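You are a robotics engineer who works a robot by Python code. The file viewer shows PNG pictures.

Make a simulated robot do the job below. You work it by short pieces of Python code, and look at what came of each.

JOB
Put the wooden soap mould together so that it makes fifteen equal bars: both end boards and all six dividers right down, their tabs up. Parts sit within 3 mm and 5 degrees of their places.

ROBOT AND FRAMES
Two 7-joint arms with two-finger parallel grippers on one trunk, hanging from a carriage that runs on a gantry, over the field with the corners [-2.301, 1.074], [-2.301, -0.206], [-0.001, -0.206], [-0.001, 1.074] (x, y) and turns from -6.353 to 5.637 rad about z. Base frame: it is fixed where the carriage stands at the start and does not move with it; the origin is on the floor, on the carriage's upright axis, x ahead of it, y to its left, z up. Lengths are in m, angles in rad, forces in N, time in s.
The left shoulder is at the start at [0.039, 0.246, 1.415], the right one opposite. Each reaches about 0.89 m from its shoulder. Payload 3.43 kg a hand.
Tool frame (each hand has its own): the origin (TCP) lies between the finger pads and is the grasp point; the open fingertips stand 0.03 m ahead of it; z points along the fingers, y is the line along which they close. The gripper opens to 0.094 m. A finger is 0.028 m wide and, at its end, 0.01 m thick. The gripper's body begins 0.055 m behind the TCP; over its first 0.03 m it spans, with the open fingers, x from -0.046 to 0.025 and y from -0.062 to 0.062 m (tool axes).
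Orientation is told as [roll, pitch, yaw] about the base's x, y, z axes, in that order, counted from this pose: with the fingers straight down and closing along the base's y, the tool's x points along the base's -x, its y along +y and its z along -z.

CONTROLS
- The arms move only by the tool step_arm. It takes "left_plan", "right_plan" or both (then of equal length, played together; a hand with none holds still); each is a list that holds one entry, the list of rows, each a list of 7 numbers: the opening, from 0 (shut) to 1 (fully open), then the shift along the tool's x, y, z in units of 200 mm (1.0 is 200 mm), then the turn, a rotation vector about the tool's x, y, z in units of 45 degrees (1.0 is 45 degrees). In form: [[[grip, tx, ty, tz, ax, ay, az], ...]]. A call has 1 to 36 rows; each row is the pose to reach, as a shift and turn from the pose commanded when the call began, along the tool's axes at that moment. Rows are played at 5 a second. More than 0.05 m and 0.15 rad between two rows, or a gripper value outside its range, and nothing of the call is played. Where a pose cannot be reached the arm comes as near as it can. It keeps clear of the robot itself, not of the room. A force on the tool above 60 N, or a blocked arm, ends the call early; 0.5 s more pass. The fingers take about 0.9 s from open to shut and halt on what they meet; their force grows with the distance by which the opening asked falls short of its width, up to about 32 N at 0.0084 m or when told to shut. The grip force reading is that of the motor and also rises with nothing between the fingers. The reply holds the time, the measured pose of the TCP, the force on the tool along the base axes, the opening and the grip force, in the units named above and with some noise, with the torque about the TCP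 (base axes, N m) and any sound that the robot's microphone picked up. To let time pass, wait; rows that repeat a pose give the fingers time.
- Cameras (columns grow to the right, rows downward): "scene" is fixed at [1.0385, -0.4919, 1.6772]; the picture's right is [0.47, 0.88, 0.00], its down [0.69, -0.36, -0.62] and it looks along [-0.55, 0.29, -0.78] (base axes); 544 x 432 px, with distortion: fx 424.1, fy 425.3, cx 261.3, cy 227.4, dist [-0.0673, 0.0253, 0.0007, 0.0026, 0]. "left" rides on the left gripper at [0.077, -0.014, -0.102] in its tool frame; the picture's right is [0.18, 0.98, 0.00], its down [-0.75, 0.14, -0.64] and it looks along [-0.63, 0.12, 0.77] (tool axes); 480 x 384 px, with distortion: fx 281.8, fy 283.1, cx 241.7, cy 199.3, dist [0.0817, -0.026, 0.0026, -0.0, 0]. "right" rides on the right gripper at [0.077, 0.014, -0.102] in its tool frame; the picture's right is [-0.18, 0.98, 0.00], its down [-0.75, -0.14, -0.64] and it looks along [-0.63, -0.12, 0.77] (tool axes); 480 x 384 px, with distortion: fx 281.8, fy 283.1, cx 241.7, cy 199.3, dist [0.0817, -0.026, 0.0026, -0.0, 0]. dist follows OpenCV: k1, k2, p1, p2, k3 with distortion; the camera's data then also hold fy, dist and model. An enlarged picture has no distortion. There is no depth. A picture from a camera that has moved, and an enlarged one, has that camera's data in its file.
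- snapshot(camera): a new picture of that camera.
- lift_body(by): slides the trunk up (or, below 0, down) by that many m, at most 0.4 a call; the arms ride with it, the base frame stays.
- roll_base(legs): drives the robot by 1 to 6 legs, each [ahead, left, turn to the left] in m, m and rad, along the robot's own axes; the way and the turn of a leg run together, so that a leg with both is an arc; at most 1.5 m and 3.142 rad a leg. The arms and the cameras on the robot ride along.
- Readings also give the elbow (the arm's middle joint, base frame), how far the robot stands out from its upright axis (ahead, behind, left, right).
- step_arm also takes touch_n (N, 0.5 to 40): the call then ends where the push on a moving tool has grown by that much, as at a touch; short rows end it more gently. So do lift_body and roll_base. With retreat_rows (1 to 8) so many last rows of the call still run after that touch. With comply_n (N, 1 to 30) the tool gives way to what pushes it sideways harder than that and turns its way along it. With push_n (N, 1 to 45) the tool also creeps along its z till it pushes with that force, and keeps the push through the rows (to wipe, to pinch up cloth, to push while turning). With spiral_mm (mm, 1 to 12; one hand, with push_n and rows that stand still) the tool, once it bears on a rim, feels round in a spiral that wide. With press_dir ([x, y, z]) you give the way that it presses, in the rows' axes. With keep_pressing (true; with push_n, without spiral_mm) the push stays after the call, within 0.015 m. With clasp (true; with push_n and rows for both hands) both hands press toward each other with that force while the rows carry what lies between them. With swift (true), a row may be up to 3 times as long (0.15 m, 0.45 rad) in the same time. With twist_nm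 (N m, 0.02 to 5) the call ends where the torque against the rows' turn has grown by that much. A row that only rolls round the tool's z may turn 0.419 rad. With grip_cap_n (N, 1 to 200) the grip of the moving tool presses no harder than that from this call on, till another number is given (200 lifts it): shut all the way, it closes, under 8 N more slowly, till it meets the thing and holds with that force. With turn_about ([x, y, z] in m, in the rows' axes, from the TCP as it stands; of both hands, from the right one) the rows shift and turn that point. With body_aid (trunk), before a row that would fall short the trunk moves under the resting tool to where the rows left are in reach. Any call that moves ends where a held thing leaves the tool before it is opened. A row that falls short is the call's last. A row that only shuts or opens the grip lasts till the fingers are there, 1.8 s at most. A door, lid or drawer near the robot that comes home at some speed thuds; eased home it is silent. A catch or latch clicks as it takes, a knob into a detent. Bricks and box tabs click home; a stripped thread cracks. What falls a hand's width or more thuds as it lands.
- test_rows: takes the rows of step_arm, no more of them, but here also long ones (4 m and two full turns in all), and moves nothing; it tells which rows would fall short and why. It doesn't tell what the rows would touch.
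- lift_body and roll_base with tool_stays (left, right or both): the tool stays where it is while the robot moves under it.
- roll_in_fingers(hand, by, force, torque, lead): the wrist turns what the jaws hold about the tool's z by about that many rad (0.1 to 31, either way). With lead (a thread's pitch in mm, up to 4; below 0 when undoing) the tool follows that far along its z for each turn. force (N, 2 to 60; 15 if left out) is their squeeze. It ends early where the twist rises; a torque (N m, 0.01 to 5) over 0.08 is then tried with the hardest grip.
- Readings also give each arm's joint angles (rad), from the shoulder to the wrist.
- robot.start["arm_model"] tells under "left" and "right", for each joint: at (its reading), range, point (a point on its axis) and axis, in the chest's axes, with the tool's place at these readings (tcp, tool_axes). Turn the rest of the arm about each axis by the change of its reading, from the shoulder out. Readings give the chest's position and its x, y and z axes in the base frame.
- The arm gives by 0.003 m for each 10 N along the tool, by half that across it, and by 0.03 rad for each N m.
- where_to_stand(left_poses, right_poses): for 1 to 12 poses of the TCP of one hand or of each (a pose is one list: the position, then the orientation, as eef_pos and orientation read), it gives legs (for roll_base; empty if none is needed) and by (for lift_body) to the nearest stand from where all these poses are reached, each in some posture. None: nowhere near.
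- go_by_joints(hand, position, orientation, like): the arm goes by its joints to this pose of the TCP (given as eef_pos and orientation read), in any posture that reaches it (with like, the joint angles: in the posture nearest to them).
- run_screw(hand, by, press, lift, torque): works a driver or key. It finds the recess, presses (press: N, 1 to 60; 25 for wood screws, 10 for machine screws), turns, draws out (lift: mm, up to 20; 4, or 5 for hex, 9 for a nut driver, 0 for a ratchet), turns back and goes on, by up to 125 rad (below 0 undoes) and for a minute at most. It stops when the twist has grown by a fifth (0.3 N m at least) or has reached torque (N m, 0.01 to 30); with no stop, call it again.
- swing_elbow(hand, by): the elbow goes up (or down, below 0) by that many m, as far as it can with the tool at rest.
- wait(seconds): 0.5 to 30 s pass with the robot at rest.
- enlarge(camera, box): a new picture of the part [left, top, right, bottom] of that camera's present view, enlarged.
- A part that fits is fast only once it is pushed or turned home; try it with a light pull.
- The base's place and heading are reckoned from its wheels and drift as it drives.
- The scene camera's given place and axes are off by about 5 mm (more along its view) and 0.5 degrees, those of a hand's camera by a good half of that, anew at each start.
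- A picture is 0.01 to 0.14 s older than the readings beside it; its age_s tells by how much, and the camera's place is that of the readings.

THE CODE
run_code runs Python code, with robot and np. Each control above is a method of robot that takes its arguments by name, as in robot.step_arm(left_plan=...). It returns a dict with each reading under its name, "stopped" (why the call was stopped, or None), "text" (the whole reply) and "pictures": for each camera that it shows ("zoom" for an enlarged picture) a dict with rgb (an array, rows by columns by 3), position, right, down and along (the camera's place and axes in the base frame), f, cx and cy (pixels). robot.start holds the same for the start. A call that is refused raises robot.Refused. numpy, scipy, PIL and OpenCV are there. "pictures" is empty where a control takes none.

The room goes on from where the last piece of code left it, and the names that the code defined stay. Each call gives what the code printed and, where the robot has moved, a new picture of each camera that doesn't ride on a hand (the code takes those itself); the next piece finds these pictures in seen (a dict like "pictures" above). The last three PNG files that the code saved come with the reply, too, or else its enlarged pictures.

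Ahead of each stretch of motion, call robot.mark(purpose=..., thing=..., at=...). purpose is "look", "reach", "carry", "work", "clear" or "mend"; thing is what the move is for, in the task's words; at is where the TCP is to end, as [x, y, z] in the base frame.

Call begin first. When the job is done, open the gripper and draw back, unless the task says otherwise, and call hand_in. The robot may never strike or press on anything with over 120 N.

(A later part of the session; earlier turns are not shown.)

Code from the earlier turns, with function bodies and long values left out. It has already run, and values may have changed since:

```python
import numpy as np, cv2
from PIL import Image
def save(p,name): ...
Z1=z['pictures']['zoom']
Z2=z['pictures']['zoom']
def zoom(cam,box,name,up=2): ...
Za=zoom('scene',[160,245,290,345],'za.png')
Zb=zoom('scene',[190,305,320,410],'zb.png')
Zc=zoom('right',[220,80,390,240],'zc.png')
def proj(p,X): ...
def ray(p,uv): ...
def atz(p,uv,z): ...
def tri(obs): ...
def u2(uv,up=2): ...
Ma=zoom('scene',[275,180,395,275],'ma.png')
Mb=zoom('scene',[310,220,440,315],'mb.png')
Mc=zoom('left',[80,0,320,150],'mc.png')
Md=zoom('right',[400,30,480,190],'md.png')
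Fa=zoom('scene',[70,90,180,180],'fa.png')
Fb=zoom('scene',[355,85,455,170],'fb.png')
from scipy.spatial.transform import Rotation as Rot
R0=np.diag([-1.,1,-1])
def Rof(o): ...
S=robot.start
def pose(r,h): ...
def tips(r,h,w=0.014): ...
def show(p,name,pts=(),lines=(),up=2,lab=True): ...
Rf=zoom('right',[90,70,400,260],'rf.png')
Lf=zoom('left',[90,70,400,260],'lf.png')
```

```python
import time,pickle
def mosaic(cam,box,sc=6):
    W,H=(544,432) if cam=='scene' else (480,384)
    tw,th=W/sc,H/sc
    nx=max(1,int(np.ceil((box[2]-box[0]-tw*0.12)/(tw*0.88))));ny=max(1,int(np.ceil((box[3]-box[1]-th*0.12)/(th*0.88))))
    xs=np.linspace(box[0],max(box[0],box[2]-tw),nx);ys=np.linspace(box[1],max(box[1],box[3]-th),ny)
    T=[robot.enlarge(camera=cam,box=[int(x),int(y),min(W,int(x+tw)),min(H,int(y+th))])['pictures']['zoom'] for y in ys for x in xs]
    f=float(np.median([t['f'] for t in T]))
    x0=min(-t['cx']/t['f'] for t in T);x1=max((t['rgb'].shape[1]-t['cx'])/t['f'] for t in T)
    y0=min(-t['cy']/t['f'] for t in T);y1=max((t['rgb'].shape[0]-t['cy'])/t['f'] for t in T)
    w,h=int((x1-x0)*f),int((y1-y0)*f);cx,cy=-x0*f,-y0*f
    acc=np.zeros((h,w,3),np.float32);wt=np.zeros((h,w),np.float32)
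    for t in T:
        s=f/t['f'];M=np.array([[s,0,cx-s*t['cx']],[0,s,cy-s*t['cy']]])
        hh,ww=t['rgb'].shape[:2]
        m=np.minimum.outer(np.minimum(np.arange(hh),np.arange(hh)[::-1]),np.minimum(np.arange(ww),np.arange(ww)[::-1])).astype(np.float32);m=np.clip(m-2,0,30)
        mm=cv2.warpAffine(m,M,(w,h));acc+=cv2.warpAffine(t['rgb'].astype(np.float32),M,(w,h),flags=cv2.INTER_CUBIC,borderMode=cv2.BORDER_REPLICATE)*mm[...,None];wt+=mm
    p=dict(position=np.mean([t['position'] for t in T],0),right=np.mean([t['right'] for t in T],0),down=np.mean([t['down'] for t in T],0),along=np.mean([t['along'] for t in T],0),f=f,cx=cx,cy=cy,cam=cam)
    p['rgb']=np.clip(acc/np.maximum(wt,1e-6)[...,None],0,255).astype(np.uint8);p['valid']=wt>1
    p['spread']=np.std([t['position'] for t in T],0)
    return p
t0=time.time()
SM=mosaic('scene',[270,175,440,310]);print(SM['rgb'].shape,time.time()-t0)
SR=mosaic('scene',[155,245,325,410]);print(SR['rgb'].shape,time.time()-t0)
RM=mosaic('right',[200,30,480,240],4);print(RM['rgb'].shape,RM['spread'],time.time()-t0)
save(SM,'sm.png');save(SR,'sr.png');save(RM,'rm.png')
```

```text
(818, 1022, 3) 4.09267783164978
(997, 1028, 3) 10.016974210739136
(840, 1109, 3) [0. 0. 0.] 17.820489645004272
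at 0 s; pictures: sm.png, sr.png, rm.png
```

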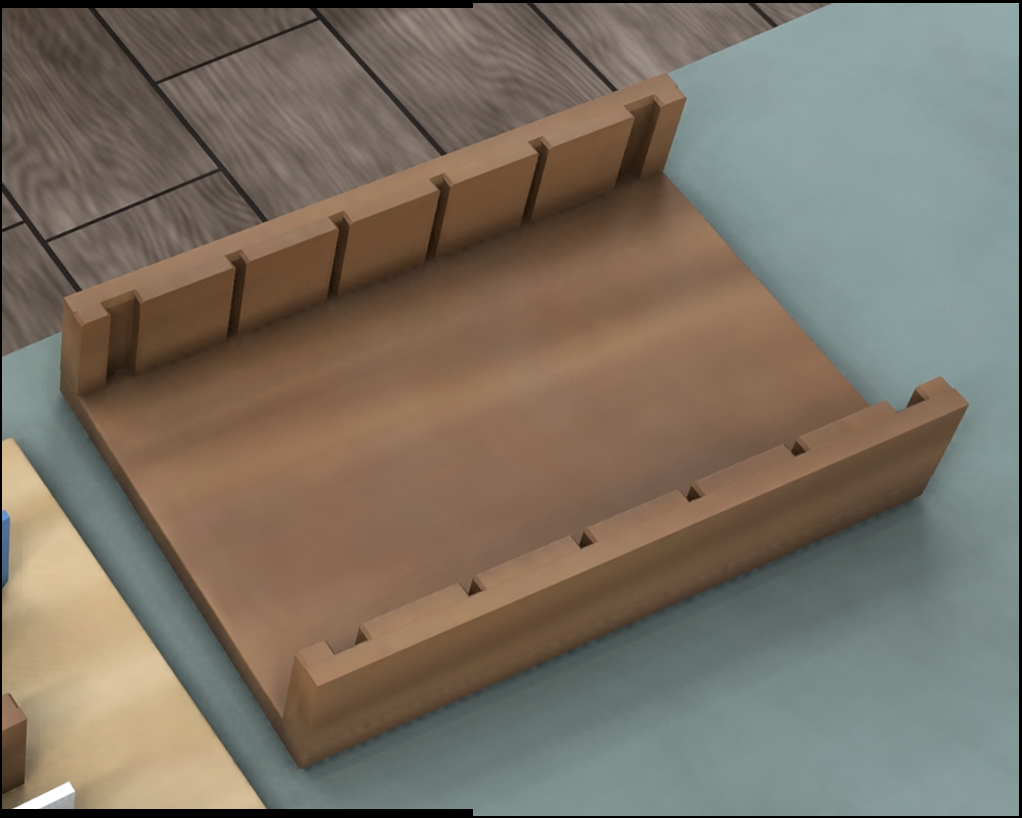

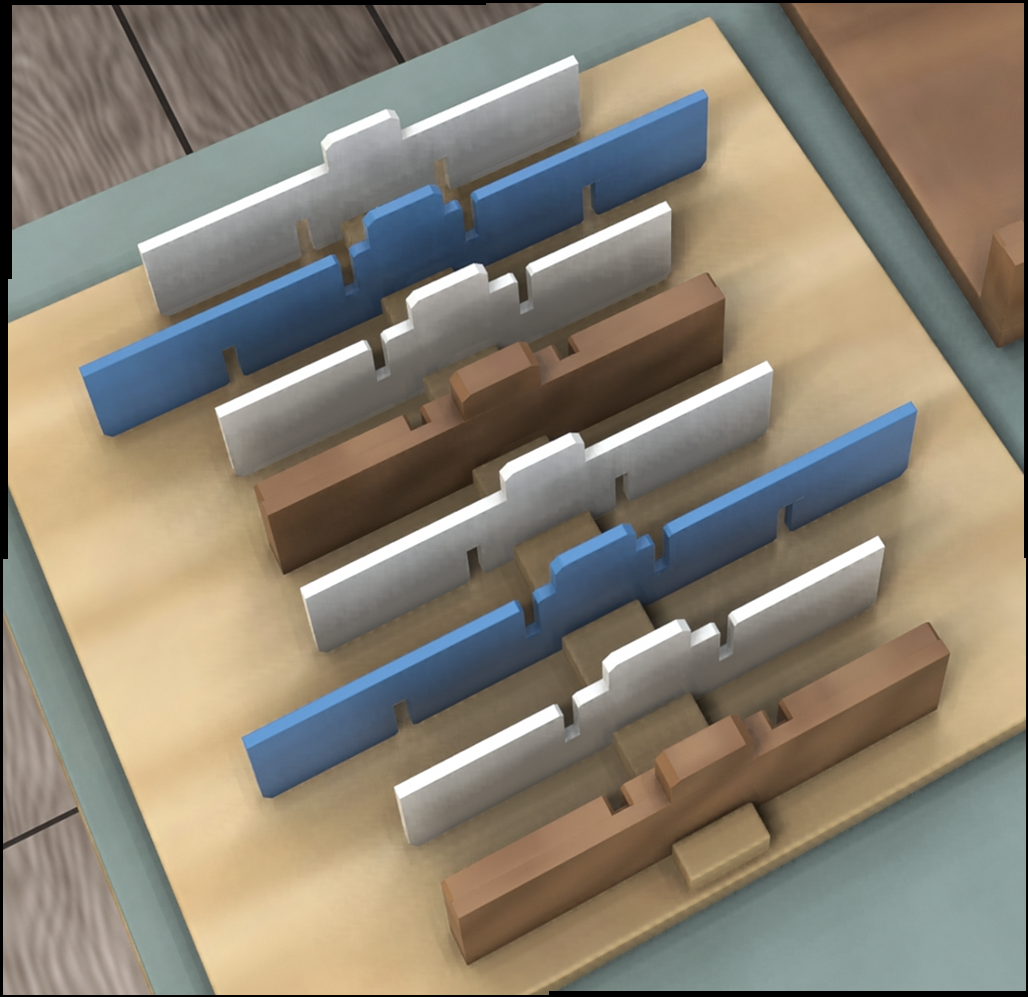

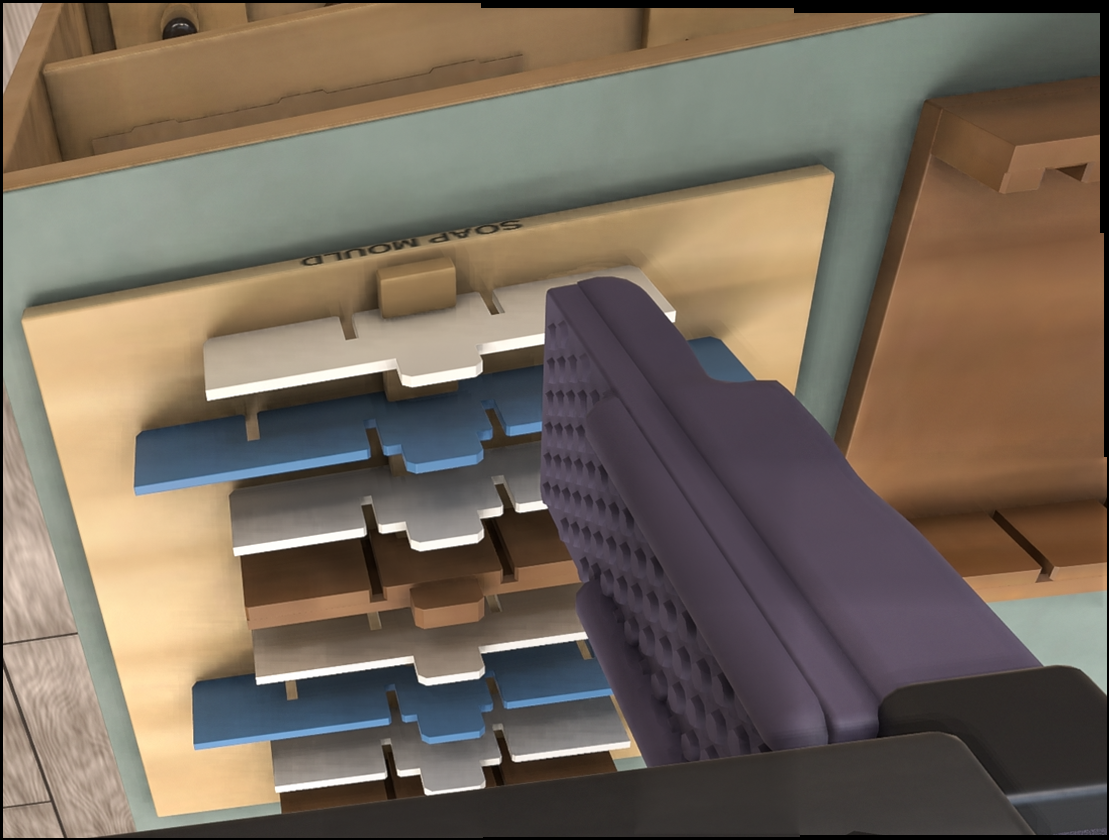

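```python
from scipy.optimize import least_squares
for p in (Z1,Z2,Za,Zb,Ma,Mb,Fa,Fb): p['cam']='scene'
for p in (Zc,Md,Rf): p['cam']='right'
for p in (Mc,Lf): p['cam']='left'
P={};PR={}
def par(n,v,s): P[n]=v;PR[n]=(v,s)
for c,sp,sr in(('scene',0.005,0.009),('left',0.003,0.005),('right',0.003,0.005)):
    for i in range(3): par(f'{c}p{i}',0.,sp);par(f'{c}r{i}',0.,sr)
def cor(p,Q=None):
    Q=P if Q is None else Q;c=p['cam']
    Rc=np.c_[p['right'],p['down'],p['along']];U,_,Vt=np.linalg.svd(Rc);Rc=U@Vt
    dp=np.array([Q[f'{c}p{i}'] for i in range(3)]);dr=np.array([Q[f'{c}r{i}'] for i in range(3)])
    R2=Rc@cv2.Rodrigues(dr)[0];q=dict(p);q['position']=p['position']+Rc@dp
    if 'id' in p:
        k=p['id'];q['position']=q['position']+np.array([Q[f'{k}p{i}'] for i in range(3)]);R2=cv2.Rodrigues(np.array([Q[f'{k}r{i}'] for i in range(3)]))[0]@R2
    q['right'],q['down'],q['along']=R2.T;return q
for n,v in dict(mx=.622,my=-.038,mz=.93,myaw=-.045,a=.08,b=.094,L=.139,h=.044,tb=.01,sd=.006,s=.047,sw=.005,e=.121,ew=.013).items(): par(n,v,.05)
def Mw(Q,u,v,w):
    c,s=np.cos(Q['myaw']),np.sin(Q['myaw']);return np.array([Q['mx']+c*u-s*v,Q['my']+s*u+c*v,Q['mz']+w])
kind=['w','b','w','e','w','b','w','e']
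for n,v in dict(wl=.085,bl=.119,el=.085,wt=.004,bt=.004,et=.012,wH=.042,bH=.042,eH=.042,tabw=.015,tabh=.016,rz=.887,rx=.564,ry=-.354,ryaw=0.,rs=.035).items(): par(n,v,.05)
for i in range(8): par(f'dx{i}',0.,.0004);par(f'dy{i}',0.,.001);par(f'dyaw{i}',0.,.005);par(f'tilt{i}',0.,.01)
def Pw(Q,i,u,v,w):
    c,s=np.cos(Q['ryaw']),np.sin(Q['ryaw']);U=i*Q['rs']+Q[f'dx{i}']+u-v*Q[f'dyaw{i}']+w*Q[f'tilt{i}'];V=Q[f'dy{i}']+v
    return np.array([Q['rx']+c*U-s*V,Q['ry']+s*U+c*V,Q['rz']+w])
par('fw',.014,.001);par('fg',0.,.002);par('fz',.03,.002)
def Fw(Q,r,h,sx,sy):
    p,R=pose(r,h);return p+R@np.array([sx*Q['fw'],sy*(r[h+'_gripper_width']/2+Q['fg']),Q['fz']])
PT=[]
def addm(p,uv,su,k,sv,lev,up=2):
    PT.append((p,lambda Q:Mw(Q,su*Q[k],sv*Q['L'],{0:0,1:-Q['h'],2:-Q['h']-Q['tb']}[lev]),u2(uv,up),1.0))
for a in [((53,403),-1,'b',-1,0),((967,63),-1,'b',1,0),((78,442),-1,'a',-1,0),((995,99),-1,'a',1,0),((47,543),-1,'b',-1,2),((73,551),-1,'a',-1,1),((961,212),-1,'a',1,1)]: addm(Ma,*a)
for a in [((109,610),1,'b',-1,0),((1013,221),1,'b',1,0),((80,566),1,'a',-1,0),((976,182),1,'a',1,0),((89,725),1,'b',-1,2),((949,345),1,'b',1,2),((63,652),1,'a',-1,1)]: addm(Mb,*a)
for a in [((54,297),1,'b',-1,0),((890,486),1,'b',1,0),((54,249),1,'a',-1,0),((903,446),1,'a',1,0),((104,209),1,'a',-1,1),((884,396),1,'a',1,1)]: addm(Mc,*a)
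for a in [((787,161),-1,'b',-1,0),((769,220),-1,'a',-1,0),((680,106),-1,'b',-1,2),((686,172),-1,'a',-1,1)]: addm(Md,*a)
def addp(p,uv,i,su,sv,top=1,up=1):
    k=kind[i];PT.append((p,lambda Q:Pw(Q,i,su*Q[k+'t']/2,sv*Q[k+'l'],top*Q[k+'H']),u2(uv,up),1.5))
for i,(a,b) in enumerate([((139,245),(575,57)),((80,368),(704,90)),((216,409),(667,202)),((255,486),(709,273)),((301,590),(769,361)),((243,739),(912,402)),((395,788),(879,537)),((442,882),(930,622))]):
    addp(SR,a,i,-1,-1);addp(SR,b,i,-1,1)
for i,(a,b) in {3:((265,502),(724,298)),7:((456,919),(949,654)),6:((400,799),(883,546)),5:((248,749),(916,411))}.items():
    if i!=3: addp(SR,a,i,1,-1)
    addp(SR,b,i,1,1)
addp(SR,(283,572),3,1,-1,0);addp(SR,(468,963),7,1,-1,0);addp(SR,(938,709),7,1,1,0);addp(SR,(723,361),3,1,1,0)
for i,a in enumerate([(208,400),(136,494),(234,556),(249,626),(257,684),(195,749),(276,791)]): addp(RM,a,i,1,-1)
addp(RM,(675,321),0,1,1);addp(RM,(629,747),6,1,1)
def addf(p,uv,h,sx,sy,r=S,up=2,sg=1.5): PT.append((p,lambda Q:Fw(Q,r,h,sx,sy),u2(uv,up),sg))
addf(Rf,(765,189),'right',1,1);addf(Rf,(153,296),'right',1,-1);addf(Rf,(760,340),'right',-1,1,sg=3);addf(Rf,(214,433),'right',-1,-1)
addf(Lf,(777,317),'left',1,1);addf(Lf,(182,214),'left',1,-1);addf(Lf,(718,446),'left',-1,1);addf(Lf,(185,364),'left',-1,-1,sg=3)
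addf(Fa,(372,742),'right',-1,-1);addf(Fa,(891,571),'right',-1,1);addf(Fb,(735,617),'left',-1,1);addf(Fb,(633,531),'left',1,1)
ED=[]
def resid(Q,PT,ED):
    cache={};out=[]
    def cc(p):
        if id(p) not in cache: cache[id(p)]=cor(p,Q)
        return cache[id(p)]
    for p,f,uv,sg in PT: out.append((proj(cc(p),f(Q))[0]-uv)/sg)
    for p,f,pts,sg in ED:
        A,B=proj(cc(p),np.array(f(Q)));d=(B-A)/np.linalg.norm(B-A);out.append(((pts-A)@np.array([-d[1],d[0]]))/sg)
    return out
def solve(PT,ED,names=None,verbose=True):
    names=list(P) if names is None else names
    x0=np.array([P[n] for n in names]);m=np.array([PR[n][0] for n in names]);sg=np.array([PR[n][1] for n in names])
    def fun(x):
        Q=dict(P);Q.update(zip(names,x*1e-3));r=np.concatenate(resid(Q,PT,ED));r=np.sign(r)*np.sqrt(2*4*(np.sqrt(1+r*r/4)-1))
        return np.r_[r,(x*1e-3-m)/sg]
    s=least_squares(fun,x0*1e3,method='lm',max_nfev=15*len(names),xtol=1e-5,ftol=1e-5)
    P.update(zip(names,s.x*1e-3));sd=np.sqrt(np.diag(np.linalg.inv(s.jac.T@s.jac)))
    if verbose: print('cost',round(s.cost,1),'n',len(s.fun));print('; '.join(f'{n}={v:.2f}±{e:.2f}' for n,v,e in zip(names,s.x,sd)))
    return s
s=solve(PT,[])
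print(np.round([np.linalg.norm(r) for r in resid(P,PT,[])],1))
```

```text
cost 21.5 n 227
scenep0=-2.04±2.35; scener0=7.82±2.37; scenep1=2.05±1.99; scener1=-1.21±2.76; scenep2=-0.72±1.39; scener2=5.07±1.05; leftp0=-1.49±0.62; leftr0=-4.34±2.78; leftp1=0.76±1.03; leftr1=1.12±3.12; leftp2=1.25±1.31; leftr2=2.51±2.15; rightp0=1.52±0.44; rightr0=-2.49±2.65; rightp1=3.05±1.01; rightr1=4.32±1.56; rightp2=5.22±1.25; rightr2=-2.44±2.07; mx=621.85±0.65; my=-40.24±0.78; mz=940.75±1.83; myaw=-47.34±1.78; a=78.99±0.24; b=93.46±0.25; L=137.21±0.32; h=43.62±0.53; tb=12.77±0.66; sd=6.00±50.00; s=47.00±50.00; sw=5.00±50.00; e=121.00±50.00; ew=13.00±50.00; wl=83.19±0.21; bl=116.98±0.30; el=82.58±0.22; wt=3.35±0.44; bt=3.40±0.47; et=11.16±0.36; wH=43.82±1.04; bH=43.40±1.10; eH=42.67±0.98; tabw=15.00±50.00; tabh=16.00±50.00; rz=893.99±2.07; rx=562.06±0.74; ry=-355.63±0.57; ryaw=1.26±2.55; rs=34.95±0.11; dx0=0.07±0.36; dy0=0.13±0.49; dyaw0=-0.50±3.23; tilt0=2.01±8.66; dx1=-0.04±0.35; dy1=0.04±0.48; dyaw1=-0.37±3.08; tilt1=-1.21±8.50; dx2=0.06±0.34; dy2=-0.07±0.46; dyaw2=0.64±3.48; tilt2=1.57±8.21; dx3=-0.20±0.32; dy3=0.04±0.42; dyaw3=-1.18±2.96; tilt3=-3.49±7.67; dx4=0.07±0.34; dy4=0.05±0.45; dyaw4=1.42±3.41; tilt4=2.02±8.08; dx5=0.01±0.34; dy5=0.02±0.43; dyaw5=1.89±2.51; tilt5=0.32±8.06; dx6=0.03±0.34; dy6=-0.13±0.44; dyaw6=1.22±2.80; tilt6=0.83±8.13; dx7=-0.00±0.34; dy7=-0.07±0.47; dyaw7=-1.15±2.61; tilt7=-4.23±7.28; fw=13.60±0.20; fg=1.08±0.26; fz=28.80±1.42
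[0.2 1.5 1.3 0.6 1.1 0.3 1.1 0.5 0.1 1.1 0.5 1.6 0.3 1.4 1.5 0.8 0.9 0.6
 0.8 0.6 1.  0.5 1.4 0.5 0.1 0.5 0.1 0.3 0.1 0.2 0.4 0.2 0.5 0.7 0.  0.4
 0.4 0.2 0.6 0.7 0.6 1.5 0.3 0.5 0.9 0.4 0.7 0.6 0.8 0.7 0.3 0.2 0.2 0.5
 0.4 0.2 0.3 0.5 0.2 0.7 0.4 0.1 1.2 0.8 0.1 0.3 0.1 0.1 0.3 0.4 0.2 0.1]
at 0 s; pictures: none, as the robot has not moved
```

```python
from scipy.ndimage import map_coordinates, gaussian_filter
sub=['wA','b','wB','e','wA','b','wB','e']
for n,v in dict(nw=.027,nwid=.005,gd=.006,gw=.005,etab=.011).items(): par(n,v,.02)
P['s']=.0465;P['e']=.119
def Rz(a): c,s=np.cos(a),np.sin(a);return np.array([[c,-s,0],[s,c,0],[0,0,1.]])
def slots(Q): return [(-Q['e'],Q['ew']),(-1.5*Q['s'],Q['sw']),(-.5*Q['s'],Q['sw']),(.5*Q['s'],Q['sw']),(1.5*Q['s'],Q['sw']),(Q['e'],Q['ew'])]
def mould_geo(Q):
    E=[];B=[];a,b,L,h,tb,sd=[Q[k] for k in('a','b','L','h','tb','sd')];sl=slots(Q);c=.003
    vs=[-L]+[x for v,w in sl for x in(v-w/2,v+w/2)]+[L]
    B.append([[-b,-L,-h-tb],[b,L,-h]])
    for g in(-1,1):
        B.append([[g*(a+sd),-L,-h],[g*b,L,0]])
        E+=[[[g*b,-L,0],[g*b,L,0]]]
        for k in range(0,len(vs),2):
            B.append([[g*a,vs[k],-h],[g*(a+sd),vs[k+1],0]]);E.append([[g*a,vs[k]+c,0],[g*a,vs[k+1]-c,0]])
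        for v in vs: E.append([[g*a,v,-c*1.5],[g*a,v,-h+.008]])
        for v,w in sl: E.append([[g*(a+sd),v-w/2,0],[g*(a+sd),v+w/2,0]])
        for v in(-L,L): E+=[[[g*b,v,-.001],[g*b,v,-h-tb+.003]],[[g*(a+sd),v,0],[g*b,v,0]]]
        E+=[[[-a,g*L,-h],[a,g*L,-h]]]
    return np.array(E),np.array(B)
def part_geo(Q,sb):
    k=sb[0];l,t,H=Q[k+'l'],Q[k+'t'],Q[k+'H'];tw,th=Q['tabw'],Q['tabh'];nw=Q['nwid'];c=.003
    top={'wA':[],'wB':[-Q['nw'],Q['nw']],'b':[-Q['s']/2,Q['s']/2],'e':[-Q['nw'],Q['nw']]}[sb]
    bot={'wA':[-Q['nw'],Q['nw']],'wB':[],'b':[-1.5*Q['s'],1.5*Q['s']],'e':[]}[sb]
    E=[];B=[[[-t/2,-l,0],[t/2,l,H]],[[-t/2,-tw,H],[t/2,tw,H+th]]]
    for g in(-1,1):
        u=g*t/2;m=(top[1]+nw/2+c) if top else tw+c
        for q in(-1,1):
            E+=[[[u,q*m,H],[u,q*(l-.001),H]],[[u,q*l,.006],[u,q*l,H-.001]],[[u,q*tw,H+.002],[u,q*tw,H+th-.004]]]
        E.append([[u,-tw+.004,H+th],[u,tw-.004,H+th]])
        if k!='e':
            for v in top:
                for q in(-1,1): E.append([[u,v+q*nw/2,H/2+.002],[u,v+q*nw/2,H-.004]])
            for v in bot:
                for q in(-1,1): E.append([[u,v+q*nw/2,.004],[u,v+q*nw/2,H/2-.002]])
        elif g<0:
            for v in top:
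                for q in(-1,1): E.append([[u,v+q*Q['gw']/2,.004],[u,v+q*Q['gw']/2,H-.004]])
        E.append([[-t/2,g*l,H],[t/2,g*l,H]])
    return np.array(E),np.array(B)
class Obj:
    def __init__(s,name,frame,geo): s.name,s.frame,s.geo=name,frame,geo
    def edges(s,Q): o,R=s.frame(Q);return s.geo(Q)[0]@R.T+o
MO=Obj('mould',lambda Q:(np.array([Q['mx'],Q['my'],Q['mz']]),Rz(Q['myaw'])),mould_geo)
def rackobj(i):
    def fr(Q):
        return Pw(Q,i,0,0,0),Rz(Q['ryaw']+Q[f'dyaw{i}'])@cv2.Rodrigues(np.array([0,Q[f'tilt{i}'],0.]))[0]
    return Obj(f'r{i}',fr,lambda Q:part_geo(Q,sub[i]))
RO=[rackobj(i) for i in range(8)]
def visible(C,X,objs,Q):
    vis=np.ones(len(X),bool)
    for ob in objs:
        o,R=ob.frame(Q);c=(C-o)@R;D=(X-o)@R-c;D[np.abs(D)<1e-9]=1e-9
        for bx in ob.geo(Q)[1]:
            lo=bx.min(0)+2e-5;hi=bx.max(0)-2e-5
            t1=(lo-c)/D;t2=(hi-c)/D;tn=np.minimum(t1,t2).max(1);tf=np.maximum(t1,t2).min(1)
            vis&=~((tn<tf)&(tn<1-1e-5)&(tf>0))
    return vis
def gmask(p):
    im=gaussian_filter(p['rgb'].astype(float),(1.5,1.5,0));r,g,b=im[...,0],im[...,1],im[...,2]
    m=((b>g+8)&(r>g+2)&(b>r))
    if p['cam']!='scene': m|=((im.max(2)-im.min(2)<9)&(im.max(2)<75))
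    m=cv2.morphologyEx(m.astype(np.uint8),cv2.MORPH_OPEN,np.ones((7,7),np.uint8));m=cv2.morphologyEx(m,cv2.MORPH_CLOSE,np.ones((25,25),np.uint8))
    if 'valid' in p: m|=~p['valid']
    if 'block' in p: m|=p['block']
    return cv2.dilate(m,np.ones((15,15),np.uint8))>0
def measure(p,objs,occl,win=4,thr=2.5,step=14,sg=0.8):
    q=cor(p);im=gaussian_filter(p['rgb'].astype(np.float32),(.7,.7,0));Hh,W=im.shape[:2];mk=gmask(p);out=[]
    allp=[];cand=[]
    for ob in objs:
        E=ob.edges(P);idx=[];X=[];N=[];ll=[]
        for j,(A,B) in enumerate(E):
            if min((A-q['position'])@q['along'],(B-q['position'])@q['along'])<.03: continue
            a,b=proj(q,np.array([A,B]));ln=np.linalg.norm(b-a)
            if ln<7: continue
            n=int(np.clip(ln/step,1,12))
            for t in (np.arange(n)+.5)/n: idx.append(j);X.append(A+t*(B-A));N.append((b-a)/ln);ll.append(min(ln/n*.35,6))
        if not X: continue
        X=np.array(X);U=proj(q,X);ok=(U[:,0]>8)&(U[:,0]<W-9)&(U[:,1]>8)&(U[:,1]<Hh-9);ok&=visible(q['position'],X,occl,P)
        I=[];M=[]
        for k in np.where(ok)[0]:
            u=U[k]
            if mk[int(u[1]),int(u[0])]: continue
            d=N[k];n=np.array([-d[1],d[0]]);s=np.arange(-win-1,win+1.01,.25);t=np.linspace(-ll[k],ll[k],7)
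            G=u+s[:,None,None]*n+t[None,:,None]*d
            v=np.stack([map_coordinates(im[...,c],[G[...,1],G[...,0]],order=1).mean(1) for c in range(3)],1)
            g=np.linalg.norm(v[8:]-v[:-8],axis=1)/2;ss=s[4:-4]
            j=np.argmax(g*np.exp(-.5*(ss/(win*.8))**2))
            while 0<j<len(g)-1 and max(g[j-1],g[j+1])>g[j]: j+=1 if g[j+1]>g[j-1] else -1
            if j in(0,len(g)-1) or g[j]<thr: continue
            off=ss[j]+.25*.5*(g[j-1]-g[j+1])/(g[j-1]-2*g[j]+g[j+1]-1e-9)
            I.append(idx[k]);M.append(u+off*n)
        if I: out.append((p,ob,np.array(I),np.array(M),sg))
    return out
def resid(Q,PT,ED):
    cache={};out=[]
    def cc(p):
        if id(p) not in cache: cache[id(p)]=cor(p,Q)
        return cache[id(p)]
    for p,f,uv,sg in PT: out.append((proj(cc(p),f(Q))[0]-uv)/sg)
    for p,ob,I,M,sg in ED:
        if id(ob) not in cache: cache[id(ob)]=ob.edges(Q)
        U=proj(cc(p),cache[id(ob)][I].reshape(-1,3)).reshape(-1,2,2);d=U[:,1]-U[:,0];d/=np.linalg.norm(d,axis=1)[:,None];w=M-U[:,0]
        out.append((d[:,0]*w[:,1]-d[:,1]*w[:,0])/sg)
    return out
def overlay(p,name,objs,occl=None,ED=(),up=1,crop=None):
    q=cor(p);im=cv2.resize(p['rgb'],None,fx=up,fy=up,interpolation=cv2.INTER_CUBIC).copy();occl=objs if occl is None else occl
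    for ob in objs:
        E=ob.edges(P);X=np.concatenate([A+np.linspace(0,1,max(3,int(np.linalg.norm(B-A)/.002)))[:,None]*(B-A) for A,B in E])
        X=X[visible(q['position'],X,occl,P)&((X-q['position'])@q['along']>.03)]
        for u in (proj(q,X)+.5)*up-.5:
            if np.abs(u).max()<9000: cv2.circle(im,(int(u[0]*16),int(u[1]*16)),10,(0,255,0),-1,cv2.LINE_AA,4)
    for e in ED:
        if e[0] is p:
            for u in (e[3]+.5)*up-.5: cv2.circle(im,(int(u[0]*16),int(u[1]*16)),20,(255,0,0),-1,cv2.LINE_AA,4)
    if crop: im=im[crop[1]*up:crop[3]*up,crop[0]*up:crop[2]*up]
    Image.fromarray(im).save(name)
LM=mosaic('left',[0,0,330,150],4)
ALL=[MO]+RO
overlay(SM,'sm.png',[MO]);overlay(SR,'sr.png',RO);overlay(LM,'lm.png',ALL)
```

```text
at 0 s; pictures: sm.png, sr.png, lm.png
```

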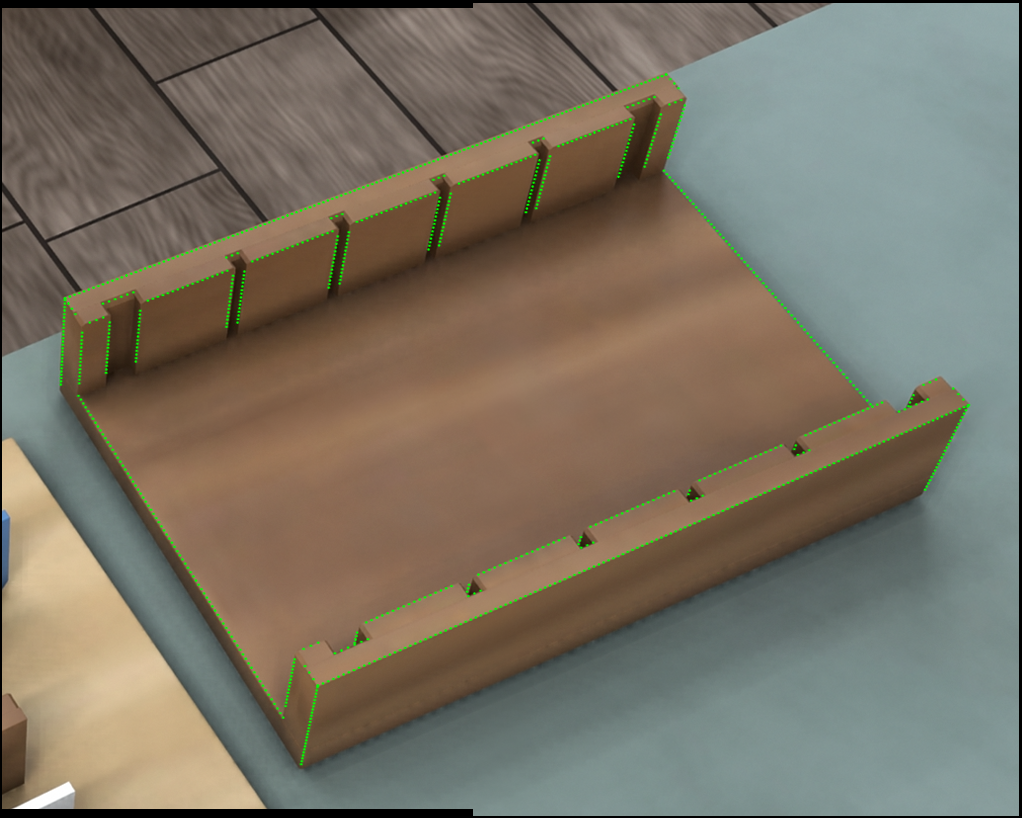

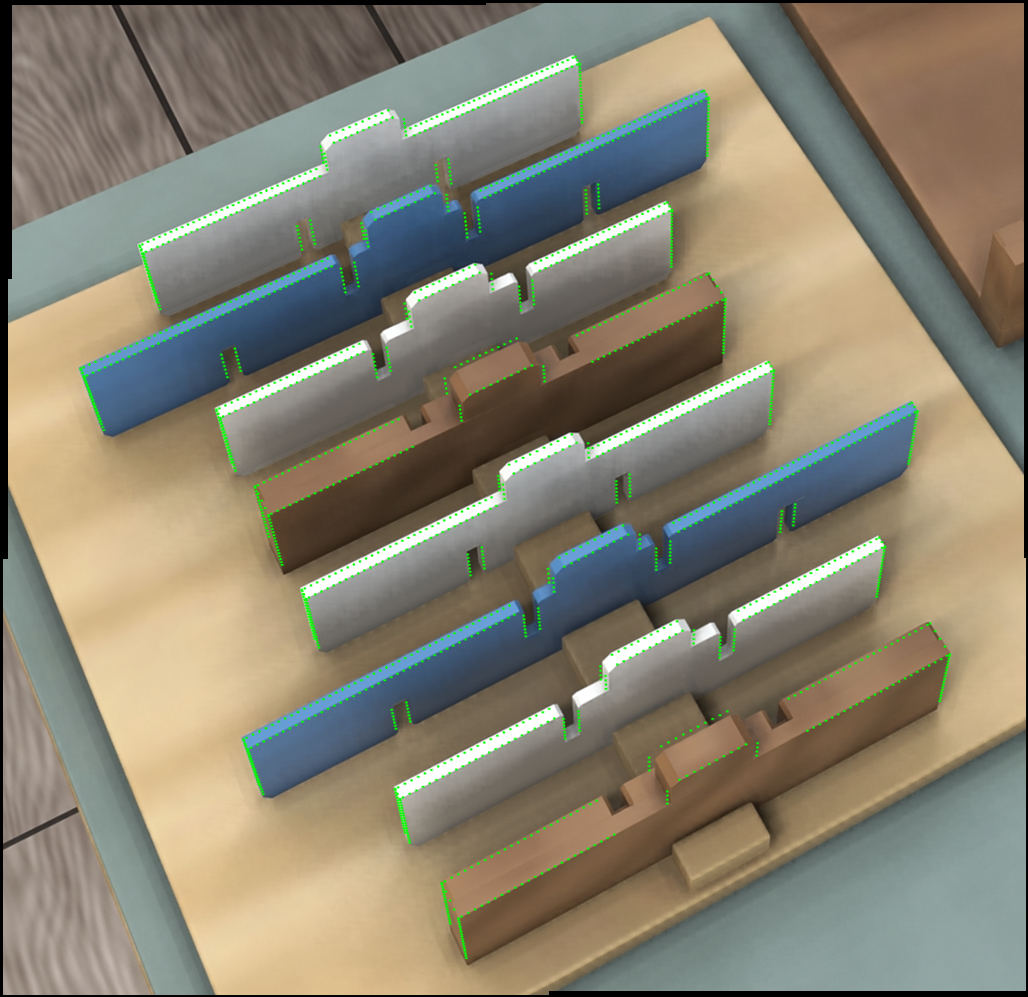

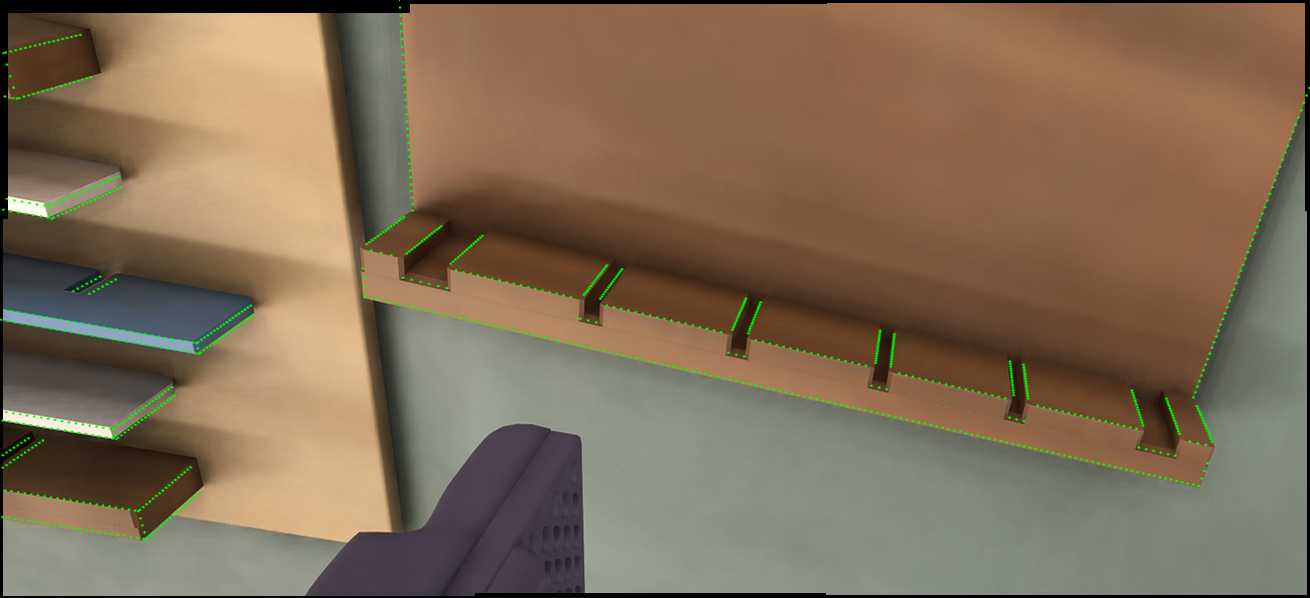

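```python
par('eu0',-.003,.01);par('eu1',.0056,.01);par('eth',.016,.01);par('etw',.014,.01)
def part_geo(Q,sb):
    k=sb[0];l,t,H=Q[k+'l'],Q[k+'t'],Q[k+'H'];tw,th=Q['tabw'],Q['tabh'];nw=Q['nwid'];c=.003;tu={-1:-t/2,1:t/2}
    if k=='e': tw,th=Q['etw'],Q['eth'];tu={-1:Q['eu0'],1:Q['eu1']}
    top={'wA':[],'wB':[-Q['nw'],Q['nw']],'b':[-Q['s']/2,Q['s']/2],'e':[-Q['nw'],Q['nw']]}[sb]
    bot={'wA':[-Q['nw'],Q['nw']],'wB':[],'b':[-1.5*Q['s'],1.5*Q['s']],'e':[]}[sb]
    E=[];B=[[[-t/2,-l,0],[t/2,l,H]],[[tu[-1],-tw,H],[tu[1],tw,H+th]]]
    for g in(-1,1):
        u=g*t/2;m=(top[1]+nw/2+c) if top else tw+c
        for q in(-1,1):
            E+=[[[u,q*m,H],[u,q*(l-.001),H]],[[u,q*l,.006],[u,q*l,H-.001]],[[tu[g],q*tw,H+.002],[tu[g],q*tw,H+th-.004]]]
        E.append([[tu[g],-tw+.004,H+th],[tu[g],tw-.004,H+th]])
        if k!='e':
            for v in top:
                for q in(-1,1): E.append([[u,v+q*nw/2,H/2+.002],[u,v+q*nw/2,H-.004]])
            for v in bot:
                for q in(-1,1): E.append([[u,v+q*nw/2,.004],[u,v+q*nw/2,H/2-.002]])
        elif g<0:
            for v in top:
                for q in(-1,1): E.append([[u,v+q*Q['gw']/2,.004],[u,v+q*Q['gw']/2,H-.004]])
        E.append([[-t/2,g*l,H],[t/2,g*l,H]])
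    return np.array(E),np.array(B)
P['tabw']=.014;P['sw']=.0045
PT0=[(p,f,uv,sg*(1 if i>=len(PT)-12 else 2)) for i,(p,f,uv,sg) in enumerate(PT)]
for it,win in enumerate((4,3)):
    t0=time.time()
    ED=measure(SM,[MO],ALL,win)+measure(SR,RO,ALL,win)+measure(LM,ALL,ALL,win)+measure(RM,ALL,ALL,win)
    s=solve(PT0,ED,verbose=it==1);print(time.time()-t0)
print([(e[1].name,len(e[2]),round(float(np.sqrt(np.mean(r**2))*e[4]),2)) for e,r in zip(ED,resid(P,[],ED))])
overlay(SR,'sr.png',RO,ED=ED,up=2,crop=[380,480,980,980]);overlay(RM,'rm.png',ALL,ED=ED)
```

```text
8.7841796875
cost 138.7 n 1576
scenep0=-3.52±0.93; scener0=5.88±0.81; scenep1=0.51±1.10; scener1=0.60±1.03; scenep2=-0.66±1.25; scener2=5.24±0.72; leftp0=-1.84±0.33; leftr0=-2.47±1.29; leftp1=0.93±0.96; leftr1=3.36±1.22; leftp2=1.86±1.12; leftr2=2.02±0.81; rightp0=1.51±0.30; rightr0=-1.27±0.74; rightp1=3.21±0.94; rightr1=4.27±0.88; rightp2=5.40±1.12; rightr2=-3.05±0.76; mx=621.80±0.31; my=-39.83±0.32; mz=940.45±1.46; myaw=-46.63±1.02; a=78.98±0.08; b=93.80±0.10; L=137.62±0.14; h=45.24±0.13; tb=11.53±0.96; sd=6.65±0.06; s=45.95±0.06; sw=4.92±0.10; e=118.82±0.14; ew=12.90±0.14; wl=83.27±0.09; bl=117.15±0.12; el=82.74±0.10; wt=4.14±0.03; bt=3.95±0.04; et=11.87±0.05; wH=43.47±1.25; bH=43.51±1.25; eH=43.33±1.25; tabw=14.05±0.05; tabh=15.95±0.08; rz=894.04±1.93; rx=561.62±0.39; ry=-355.92±0.47; ryaw=1.22±1.92; rs=34.97±0.08; dx0=-0.02±0.29; dy0=0.06±0.41; dyaw0=0.41±1.76; tilt0=2.12±3.75; dx1=0.01±0.25; dy1=0.02±0.39; dyaw1=0.17±1.71; tilt1=1.25±3.89; dx2=0.10±0.24; dy2=-0.07±0.37; dyaw2=-0.43±1.77; tilt2=-0.68±4.37; dx3=-0.07±0.19; dy3=0.04±0.36; dyaw3=-0.05±1.74; tilt3=1.48±3.39; dx4=-0.05±0.19; dy4=0.09±0.36; dyaw4=-0.21±1.73; tilt4=0.79±3.08; dx5=0.00±0.21; dy5=-0.02±0.37; dyaw5=0.09±1.69; tilt5=-0.79±3.31; dx6=0.00±0.25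; dy6=-0.04±0.39; dyaw6=0.32±1.71; tilt6=-0.76±3.63; dx7=0.03±0.28; dy7=-0.08±0.41; dyaw7=0.46±1.72; tilt7=-1.43±3.80; fw=13.56±0.19; fg=1.00±0.21; fz=28.77±1.41; nw=27.02±0.06; nwid=4.69±0.09; gd=6.00±20.00; gw=4.48±0.18; etab=11.00±20.00; eu0=-3.89±0.11; eu1=6.00±0.11; eth=15.94±0.17; etw=13.78±0.11
7.985490083694458
[('mould', 194, 0.19), ('r0', 77, 0.41), ('r1', 79, 0.37), ('r2', 67, 0.48), ('r3', 66, 0.4), ('r4', 73, 0.38), ('r5', 78, 0.36), ('r6', 71, 0.49), ('r7', 67, 0.38), ('mould', 103, 0.23), ('r3', 9, 0.25), ('r4', 13, 0.17), ('r5', 24, 0.41), ('r6', 23, 0.24), ('r7', 29, 0.18), ('mould', 44, 0.65), ('r0', 54, 0.27), ('r1', 46, 0.36), ('r2', 34, 0.4), ('r3', 46, 0.35), ('r4', 51, 0.34), ('r5', 47, 0.4), ('r6', 39, 0.37), ('r7', 6, 0.88)]
at 0 s; pictures: sr.png, rm.png
```

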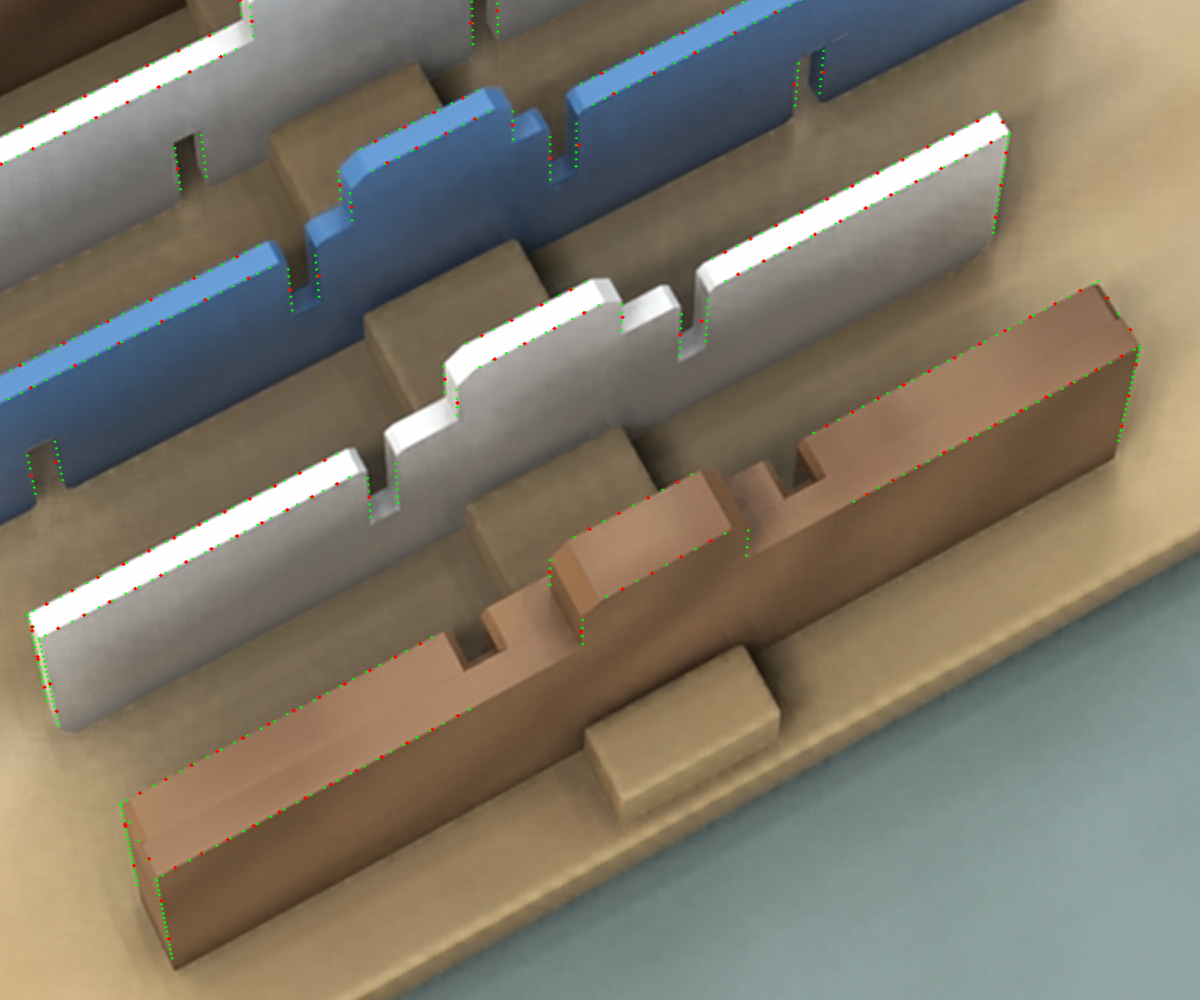

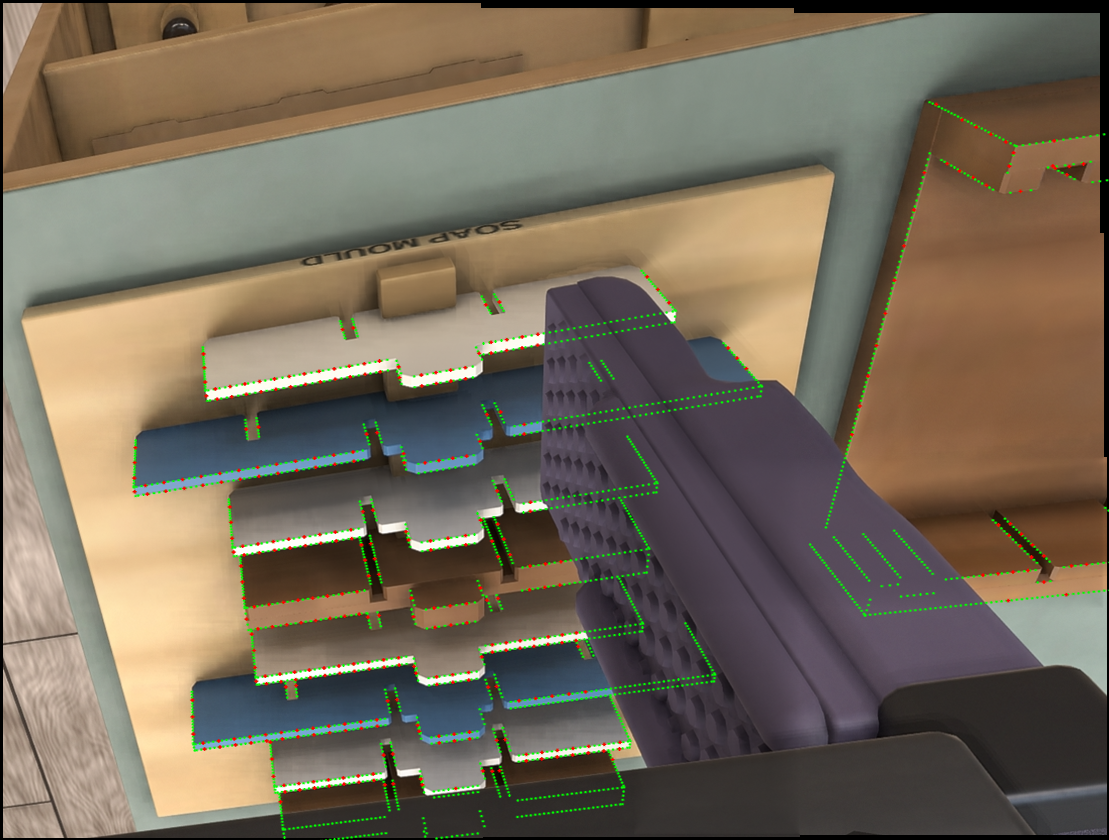

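```python
AM=S['arm_model']['right'];Q0=np.array(AM['at']);LIM=np.array(AM['range'])
def fk(q,AM=AM):
    R=np.eye(3);t=np.zeros(3);pts=[];ax=[]
    for i in range(7):
        a=np.array(AM['axis'][i]);a=a/np.linalg.norm(a);p=np.array(AM['point'][i]);pts.append(R@p+t);ax.append(R@a)
        Ri=cv2.Rodrigues(a*(q[i]-AM['at'][i]))[0];t=R@(p-Ri@p)+t;R=R@Ri
    return R@np.array(AM['tcp'])+t,R@np.array(AM['tool_axes']).T,np.array(pts),np.array(ax)
mid=LIM.mean(1);half=(LIM[:,1]-LIM[:,0])/2
def ik(p,R,q,n=60,k=.3):
    q=q.copy()
    for it in range(n):
        x,Rr,pts,ax=fk(q);e=np.r_[p-x,.3*Rot.from_matrix(R@Rr.T).as_rotvec()]
        J=np.r_[np.cross(ax,x-pts).T,.3*ax.T];Ji=J.T@np.linalg.inv(J@J.T+1e-4*np.eye(6))
        g=-((q-mid)/half)**3/half*(k if it<n-8 else 0)
        dq=Ji@e+(np.eye(7)-Ji@J)@g;dq*=min(1,.25/np.abs(dq).max());q=np.clip(q+dq,LIM[:,0],LIM[:,1])
    return q,np.linalg.norm(e)
def Ry(yaw): return Rz(yaw)@R0
my=P['myaw'];d=np.pi/2
tasks=[('g7',Pw(P,7,0,0,0),d),('g0',Pw(P,0,0,0,0),d),('p-e',Mw(P,0,-.119,0),my),('p+w',Mw(P,0,.069,0),my),('pb',Mw(P,.027,0,0),my+d),('p+e180',Mw(P,0,.119,0),my+2*d),('p+e0',Mw(P,0,.119,0),my),('g3-90',Pw(P,3,0,0,0),-d)]
for th,y0,zc in [(45,-.2,1.414),(55,-.2,1.414),(65,-.2,1.414),(55,-.1,1.414),(55,-.2,1.314)]:
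    Rb=Rz(np.radians(th));c=np.array([-.002,y0,zc]);print(th,y0,zc)
    for n,X,yaw in tasks:
        q,e=ik(Rb.T@(np.r_[X[:2],.97]-c),Rb.T@Ry(yaw),Q0);print('  ',n,np.round(q,2),round(e,4),round(np.min(half-np.abs(q-mid)),2),np.round(Rb@fk(q)[2][3]+c,2))
print(robot.where_to_stand(right_poses=[[*X[:2],z,0,0,yaw] for n,X,yaw in tasks[:6] for z in (.97,1.05)])['text'])
```

```text
45 -0.2 1.414
   g7 [-1.15  2.28  0.    0.99 -0.19  0.69  1.38] 0.1564 0.0 [ 0.53 -0.38  1.48]
   g0 [-0.21  1.58 -0.41  1.9  -0.98 -0.18  1.06] 0.0 0.49 [ 0.46 -0.57  1.4 ]
   p-e [-1.15  2.31  0.54  1.63 -0.74  0.12  3.  ] 0.1202 0.0 [ 0.53 -0.35  1.49]
   p+w [-1.15  2.57  0.84  1.27 -0.93  0.23  3.  ] 0.2651 0.0 [ 0.51 -0.26  1.52]
   pb [-1.15  2.57  0.41  1.32 -0.53  0.4   1.81] 0.1586 0.0 [ 0.52 -0.27  1.51]
   p+e180 [-1.15  2.57  0.54  1.16 -0.6   0.47  0.32] 0.2702 0.0 [ 0.52 -0.27  1.51]
   p+e0 [-1.15  2.57  0.9   1.16 -0.96  0.26  3.  ] 0.3057 0.0 [ 0.51 -0.26  1.52]
   g3-90 [-1.15  1.78  0.73  1.58 -0.99 -0.05  3.  ] 0.3615 0.0 [ 0.5  -0.51  1.43]
55 -0.2 1.414
   g7 [-1.15  2.03 -0.06  1.05 -0.26  0.64  1.28] 0.077 0.0 [ 0.56 -0.36  1.45]
   g0 [ 0.13  1.84 -1.11  2.   -0.57 -0.09  1.16] 0.0 0.51 [ 0.5  -0.5   1.48]
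   p-e [-1.15  2.02  0.45  1.73 -0.76  0.03  3.  ] 0.0525 0.0 [ 0.56 -0.35  1.45]
   p+w [-1.15  2.42  0.76  1.41 -0.89  0.17  3.  ] 0.2267 0.0 [ 0.54 -0.22  1.5 ]
   pb [-1.15  2.5   0.26  1.46 -0.45  0.34  1.86] 0.0858 0.0 [ 0.54 -0.2   1.5 ]
   p+e180 [-1.15  2.57  0.4   1.25 -0.51  0.45  0.4 ] 0.1753 0.0 [ 0.52 -0.18  1.51]
   p+e0 [-1.15  2.53  0.82  1.28 -0.94  0.21  3.  ] 0.2641 0.0 [ 0.52 -0.19  1.51]
   g3-90 [ 0.69  1.67 -1.4   1.61 -0.86  0.05  3.  ] 0.3207 0.0 [ 0.5  -0.5   1.42]
65 -0.2 1.414
   g7 [ 0.12  1.55 -0.9   0.95 -0.88  0.4   0.67] 0.0 0.58 [ 0.55 -0.39  1.39]
   g0 [ 0.1   1.97 -1.44  2.04 -0.22 -0.06  1.2 ] 0.0 0.48 [ 0.53 -0.41  1.52]
   p-e [ 0.02  1.57 -0.61  1.79 -0.99 -0.13  2.94] 0.0 0.06 [ 0.56 -0.39  1.4 ]
   p+w [-1.15  2.17  0.66  1.52 -0.85  0.12  3.  ] 0.1738 0.0 [ 0.57 -0.2   1.48]
   pb [-1.15  2.19  0.22  1.57 -0.55  0.23  1.76] 0.0143 0.0 [ 0.57 -0.2   1.47]
   p+e180 [-1.15  2.53  0.22  1.39 -0.41  0.4   0.48] 0.099 0.0 [ 0.52 -0.1   1.5 ]
   p+e0 [-1.15  2.27  0.74  1.41 -0.89  0.16  3.  ] 0.2152 0.0 [ 0.55 -0.17  1.49]
   g3-90 [ 2.24  2.25 -2.24  1.53 -1.43 -0.39  3.  ] 0.2061 0.0 [ 0.43 -0.51  1.28]
55 -0.1 1.414
   g7 [-1.15  1.89 -0.12  0.94 -0.2   0.71  1.15] 0.0764 0.0 [ 0.55 -0.31  1.43]
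   g0 [ 0.12  1.95 -1.4   1.93 -0.28  0.03  1.02] 0.0 0.58 [ 0.49 -0.4   1.51]
   p-e [-0.79  1.73  0.05  1.8  -0.83 -0.04  2.86] 0.0 0.14 [ 0.53 -0.35  1.43]
   p+w [-1.15  2.22  0.6   1.59 -0.8   0.11  3.  ] 0.1436 0.0 [ 0.56 -0.18  1.48]
   pb [-1.15  2.22  0.23  1.61 -0.55  0.2   1.64] 0.0157 0.0 [ 0.56 -0.19  1.47]
   p+e180 [-1.15  2.55  0.26  1.49 -0.44  0.32  0.36] 0.0858 0.0 [ 0.53 -0.09  1.5 ]
   p+e0 [-1.15  2.32  0.68  1.5  -0.84  0.14  3.  ] 0.1866 0.0 [ 0.55 -0.15  1.49]
   g3-90 [ 1.95  1.96 -2.33  1.47 -1.16 -0.1   3.  ] 0.1967 0.0 [ 0.43 -0.47  1.35]
55 -0.2 1.314
   g7 [-0.77  1.98 -0.19  1.17 -0.69  0.61  0.99] 0.0 0.38 [ 0.54 -0.4   1.38]
   g0 [ 0.36  2.08 -1.14  2.17 -0.72  0.03  1.2 ] 0.0 0.34 [ 0.46 -0.52  1.45]
   p-e [-0.84  1.9   0.39  1.87 -1.06  0.08  3.  ] 0.028 0.0 [ 0.54 -0.4   1.37]
   p+w [-1.15  2.36  0.87  1.44 -1.09  0.23  3.  ] 0.1264 0.0 [ 0.54 -0.24  1.4 ]
   pb [-1.06  2.35  0.41  1.57 -0.79  0.35  1.72] 0.0 0.09 [ 0.54 -0.25  1.41]
   p+e180 [-1.15  2.57  0.53  1.31 -0.77  0.5   0.28] 0.057 0.0 [ 0.52 -0.18  1.41]
   p+e0 [-1.15  2.5   0.9   1.29 -1.11  0.29  3.  ] 0.1599 0.0 [ 0.53 -0.19  1.41]
   g3-90 [ 1.27  1.81 -1.6   1.74 -1.24  0.02  3.  ] 0.3077 0.0 [ 0.47 -0.54  1.33]
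legs: [[0.0, -0.15, 0.0], [0.0, 0.0, 1.047]]
by: -0.2
at 0 s; pictures: scene
```

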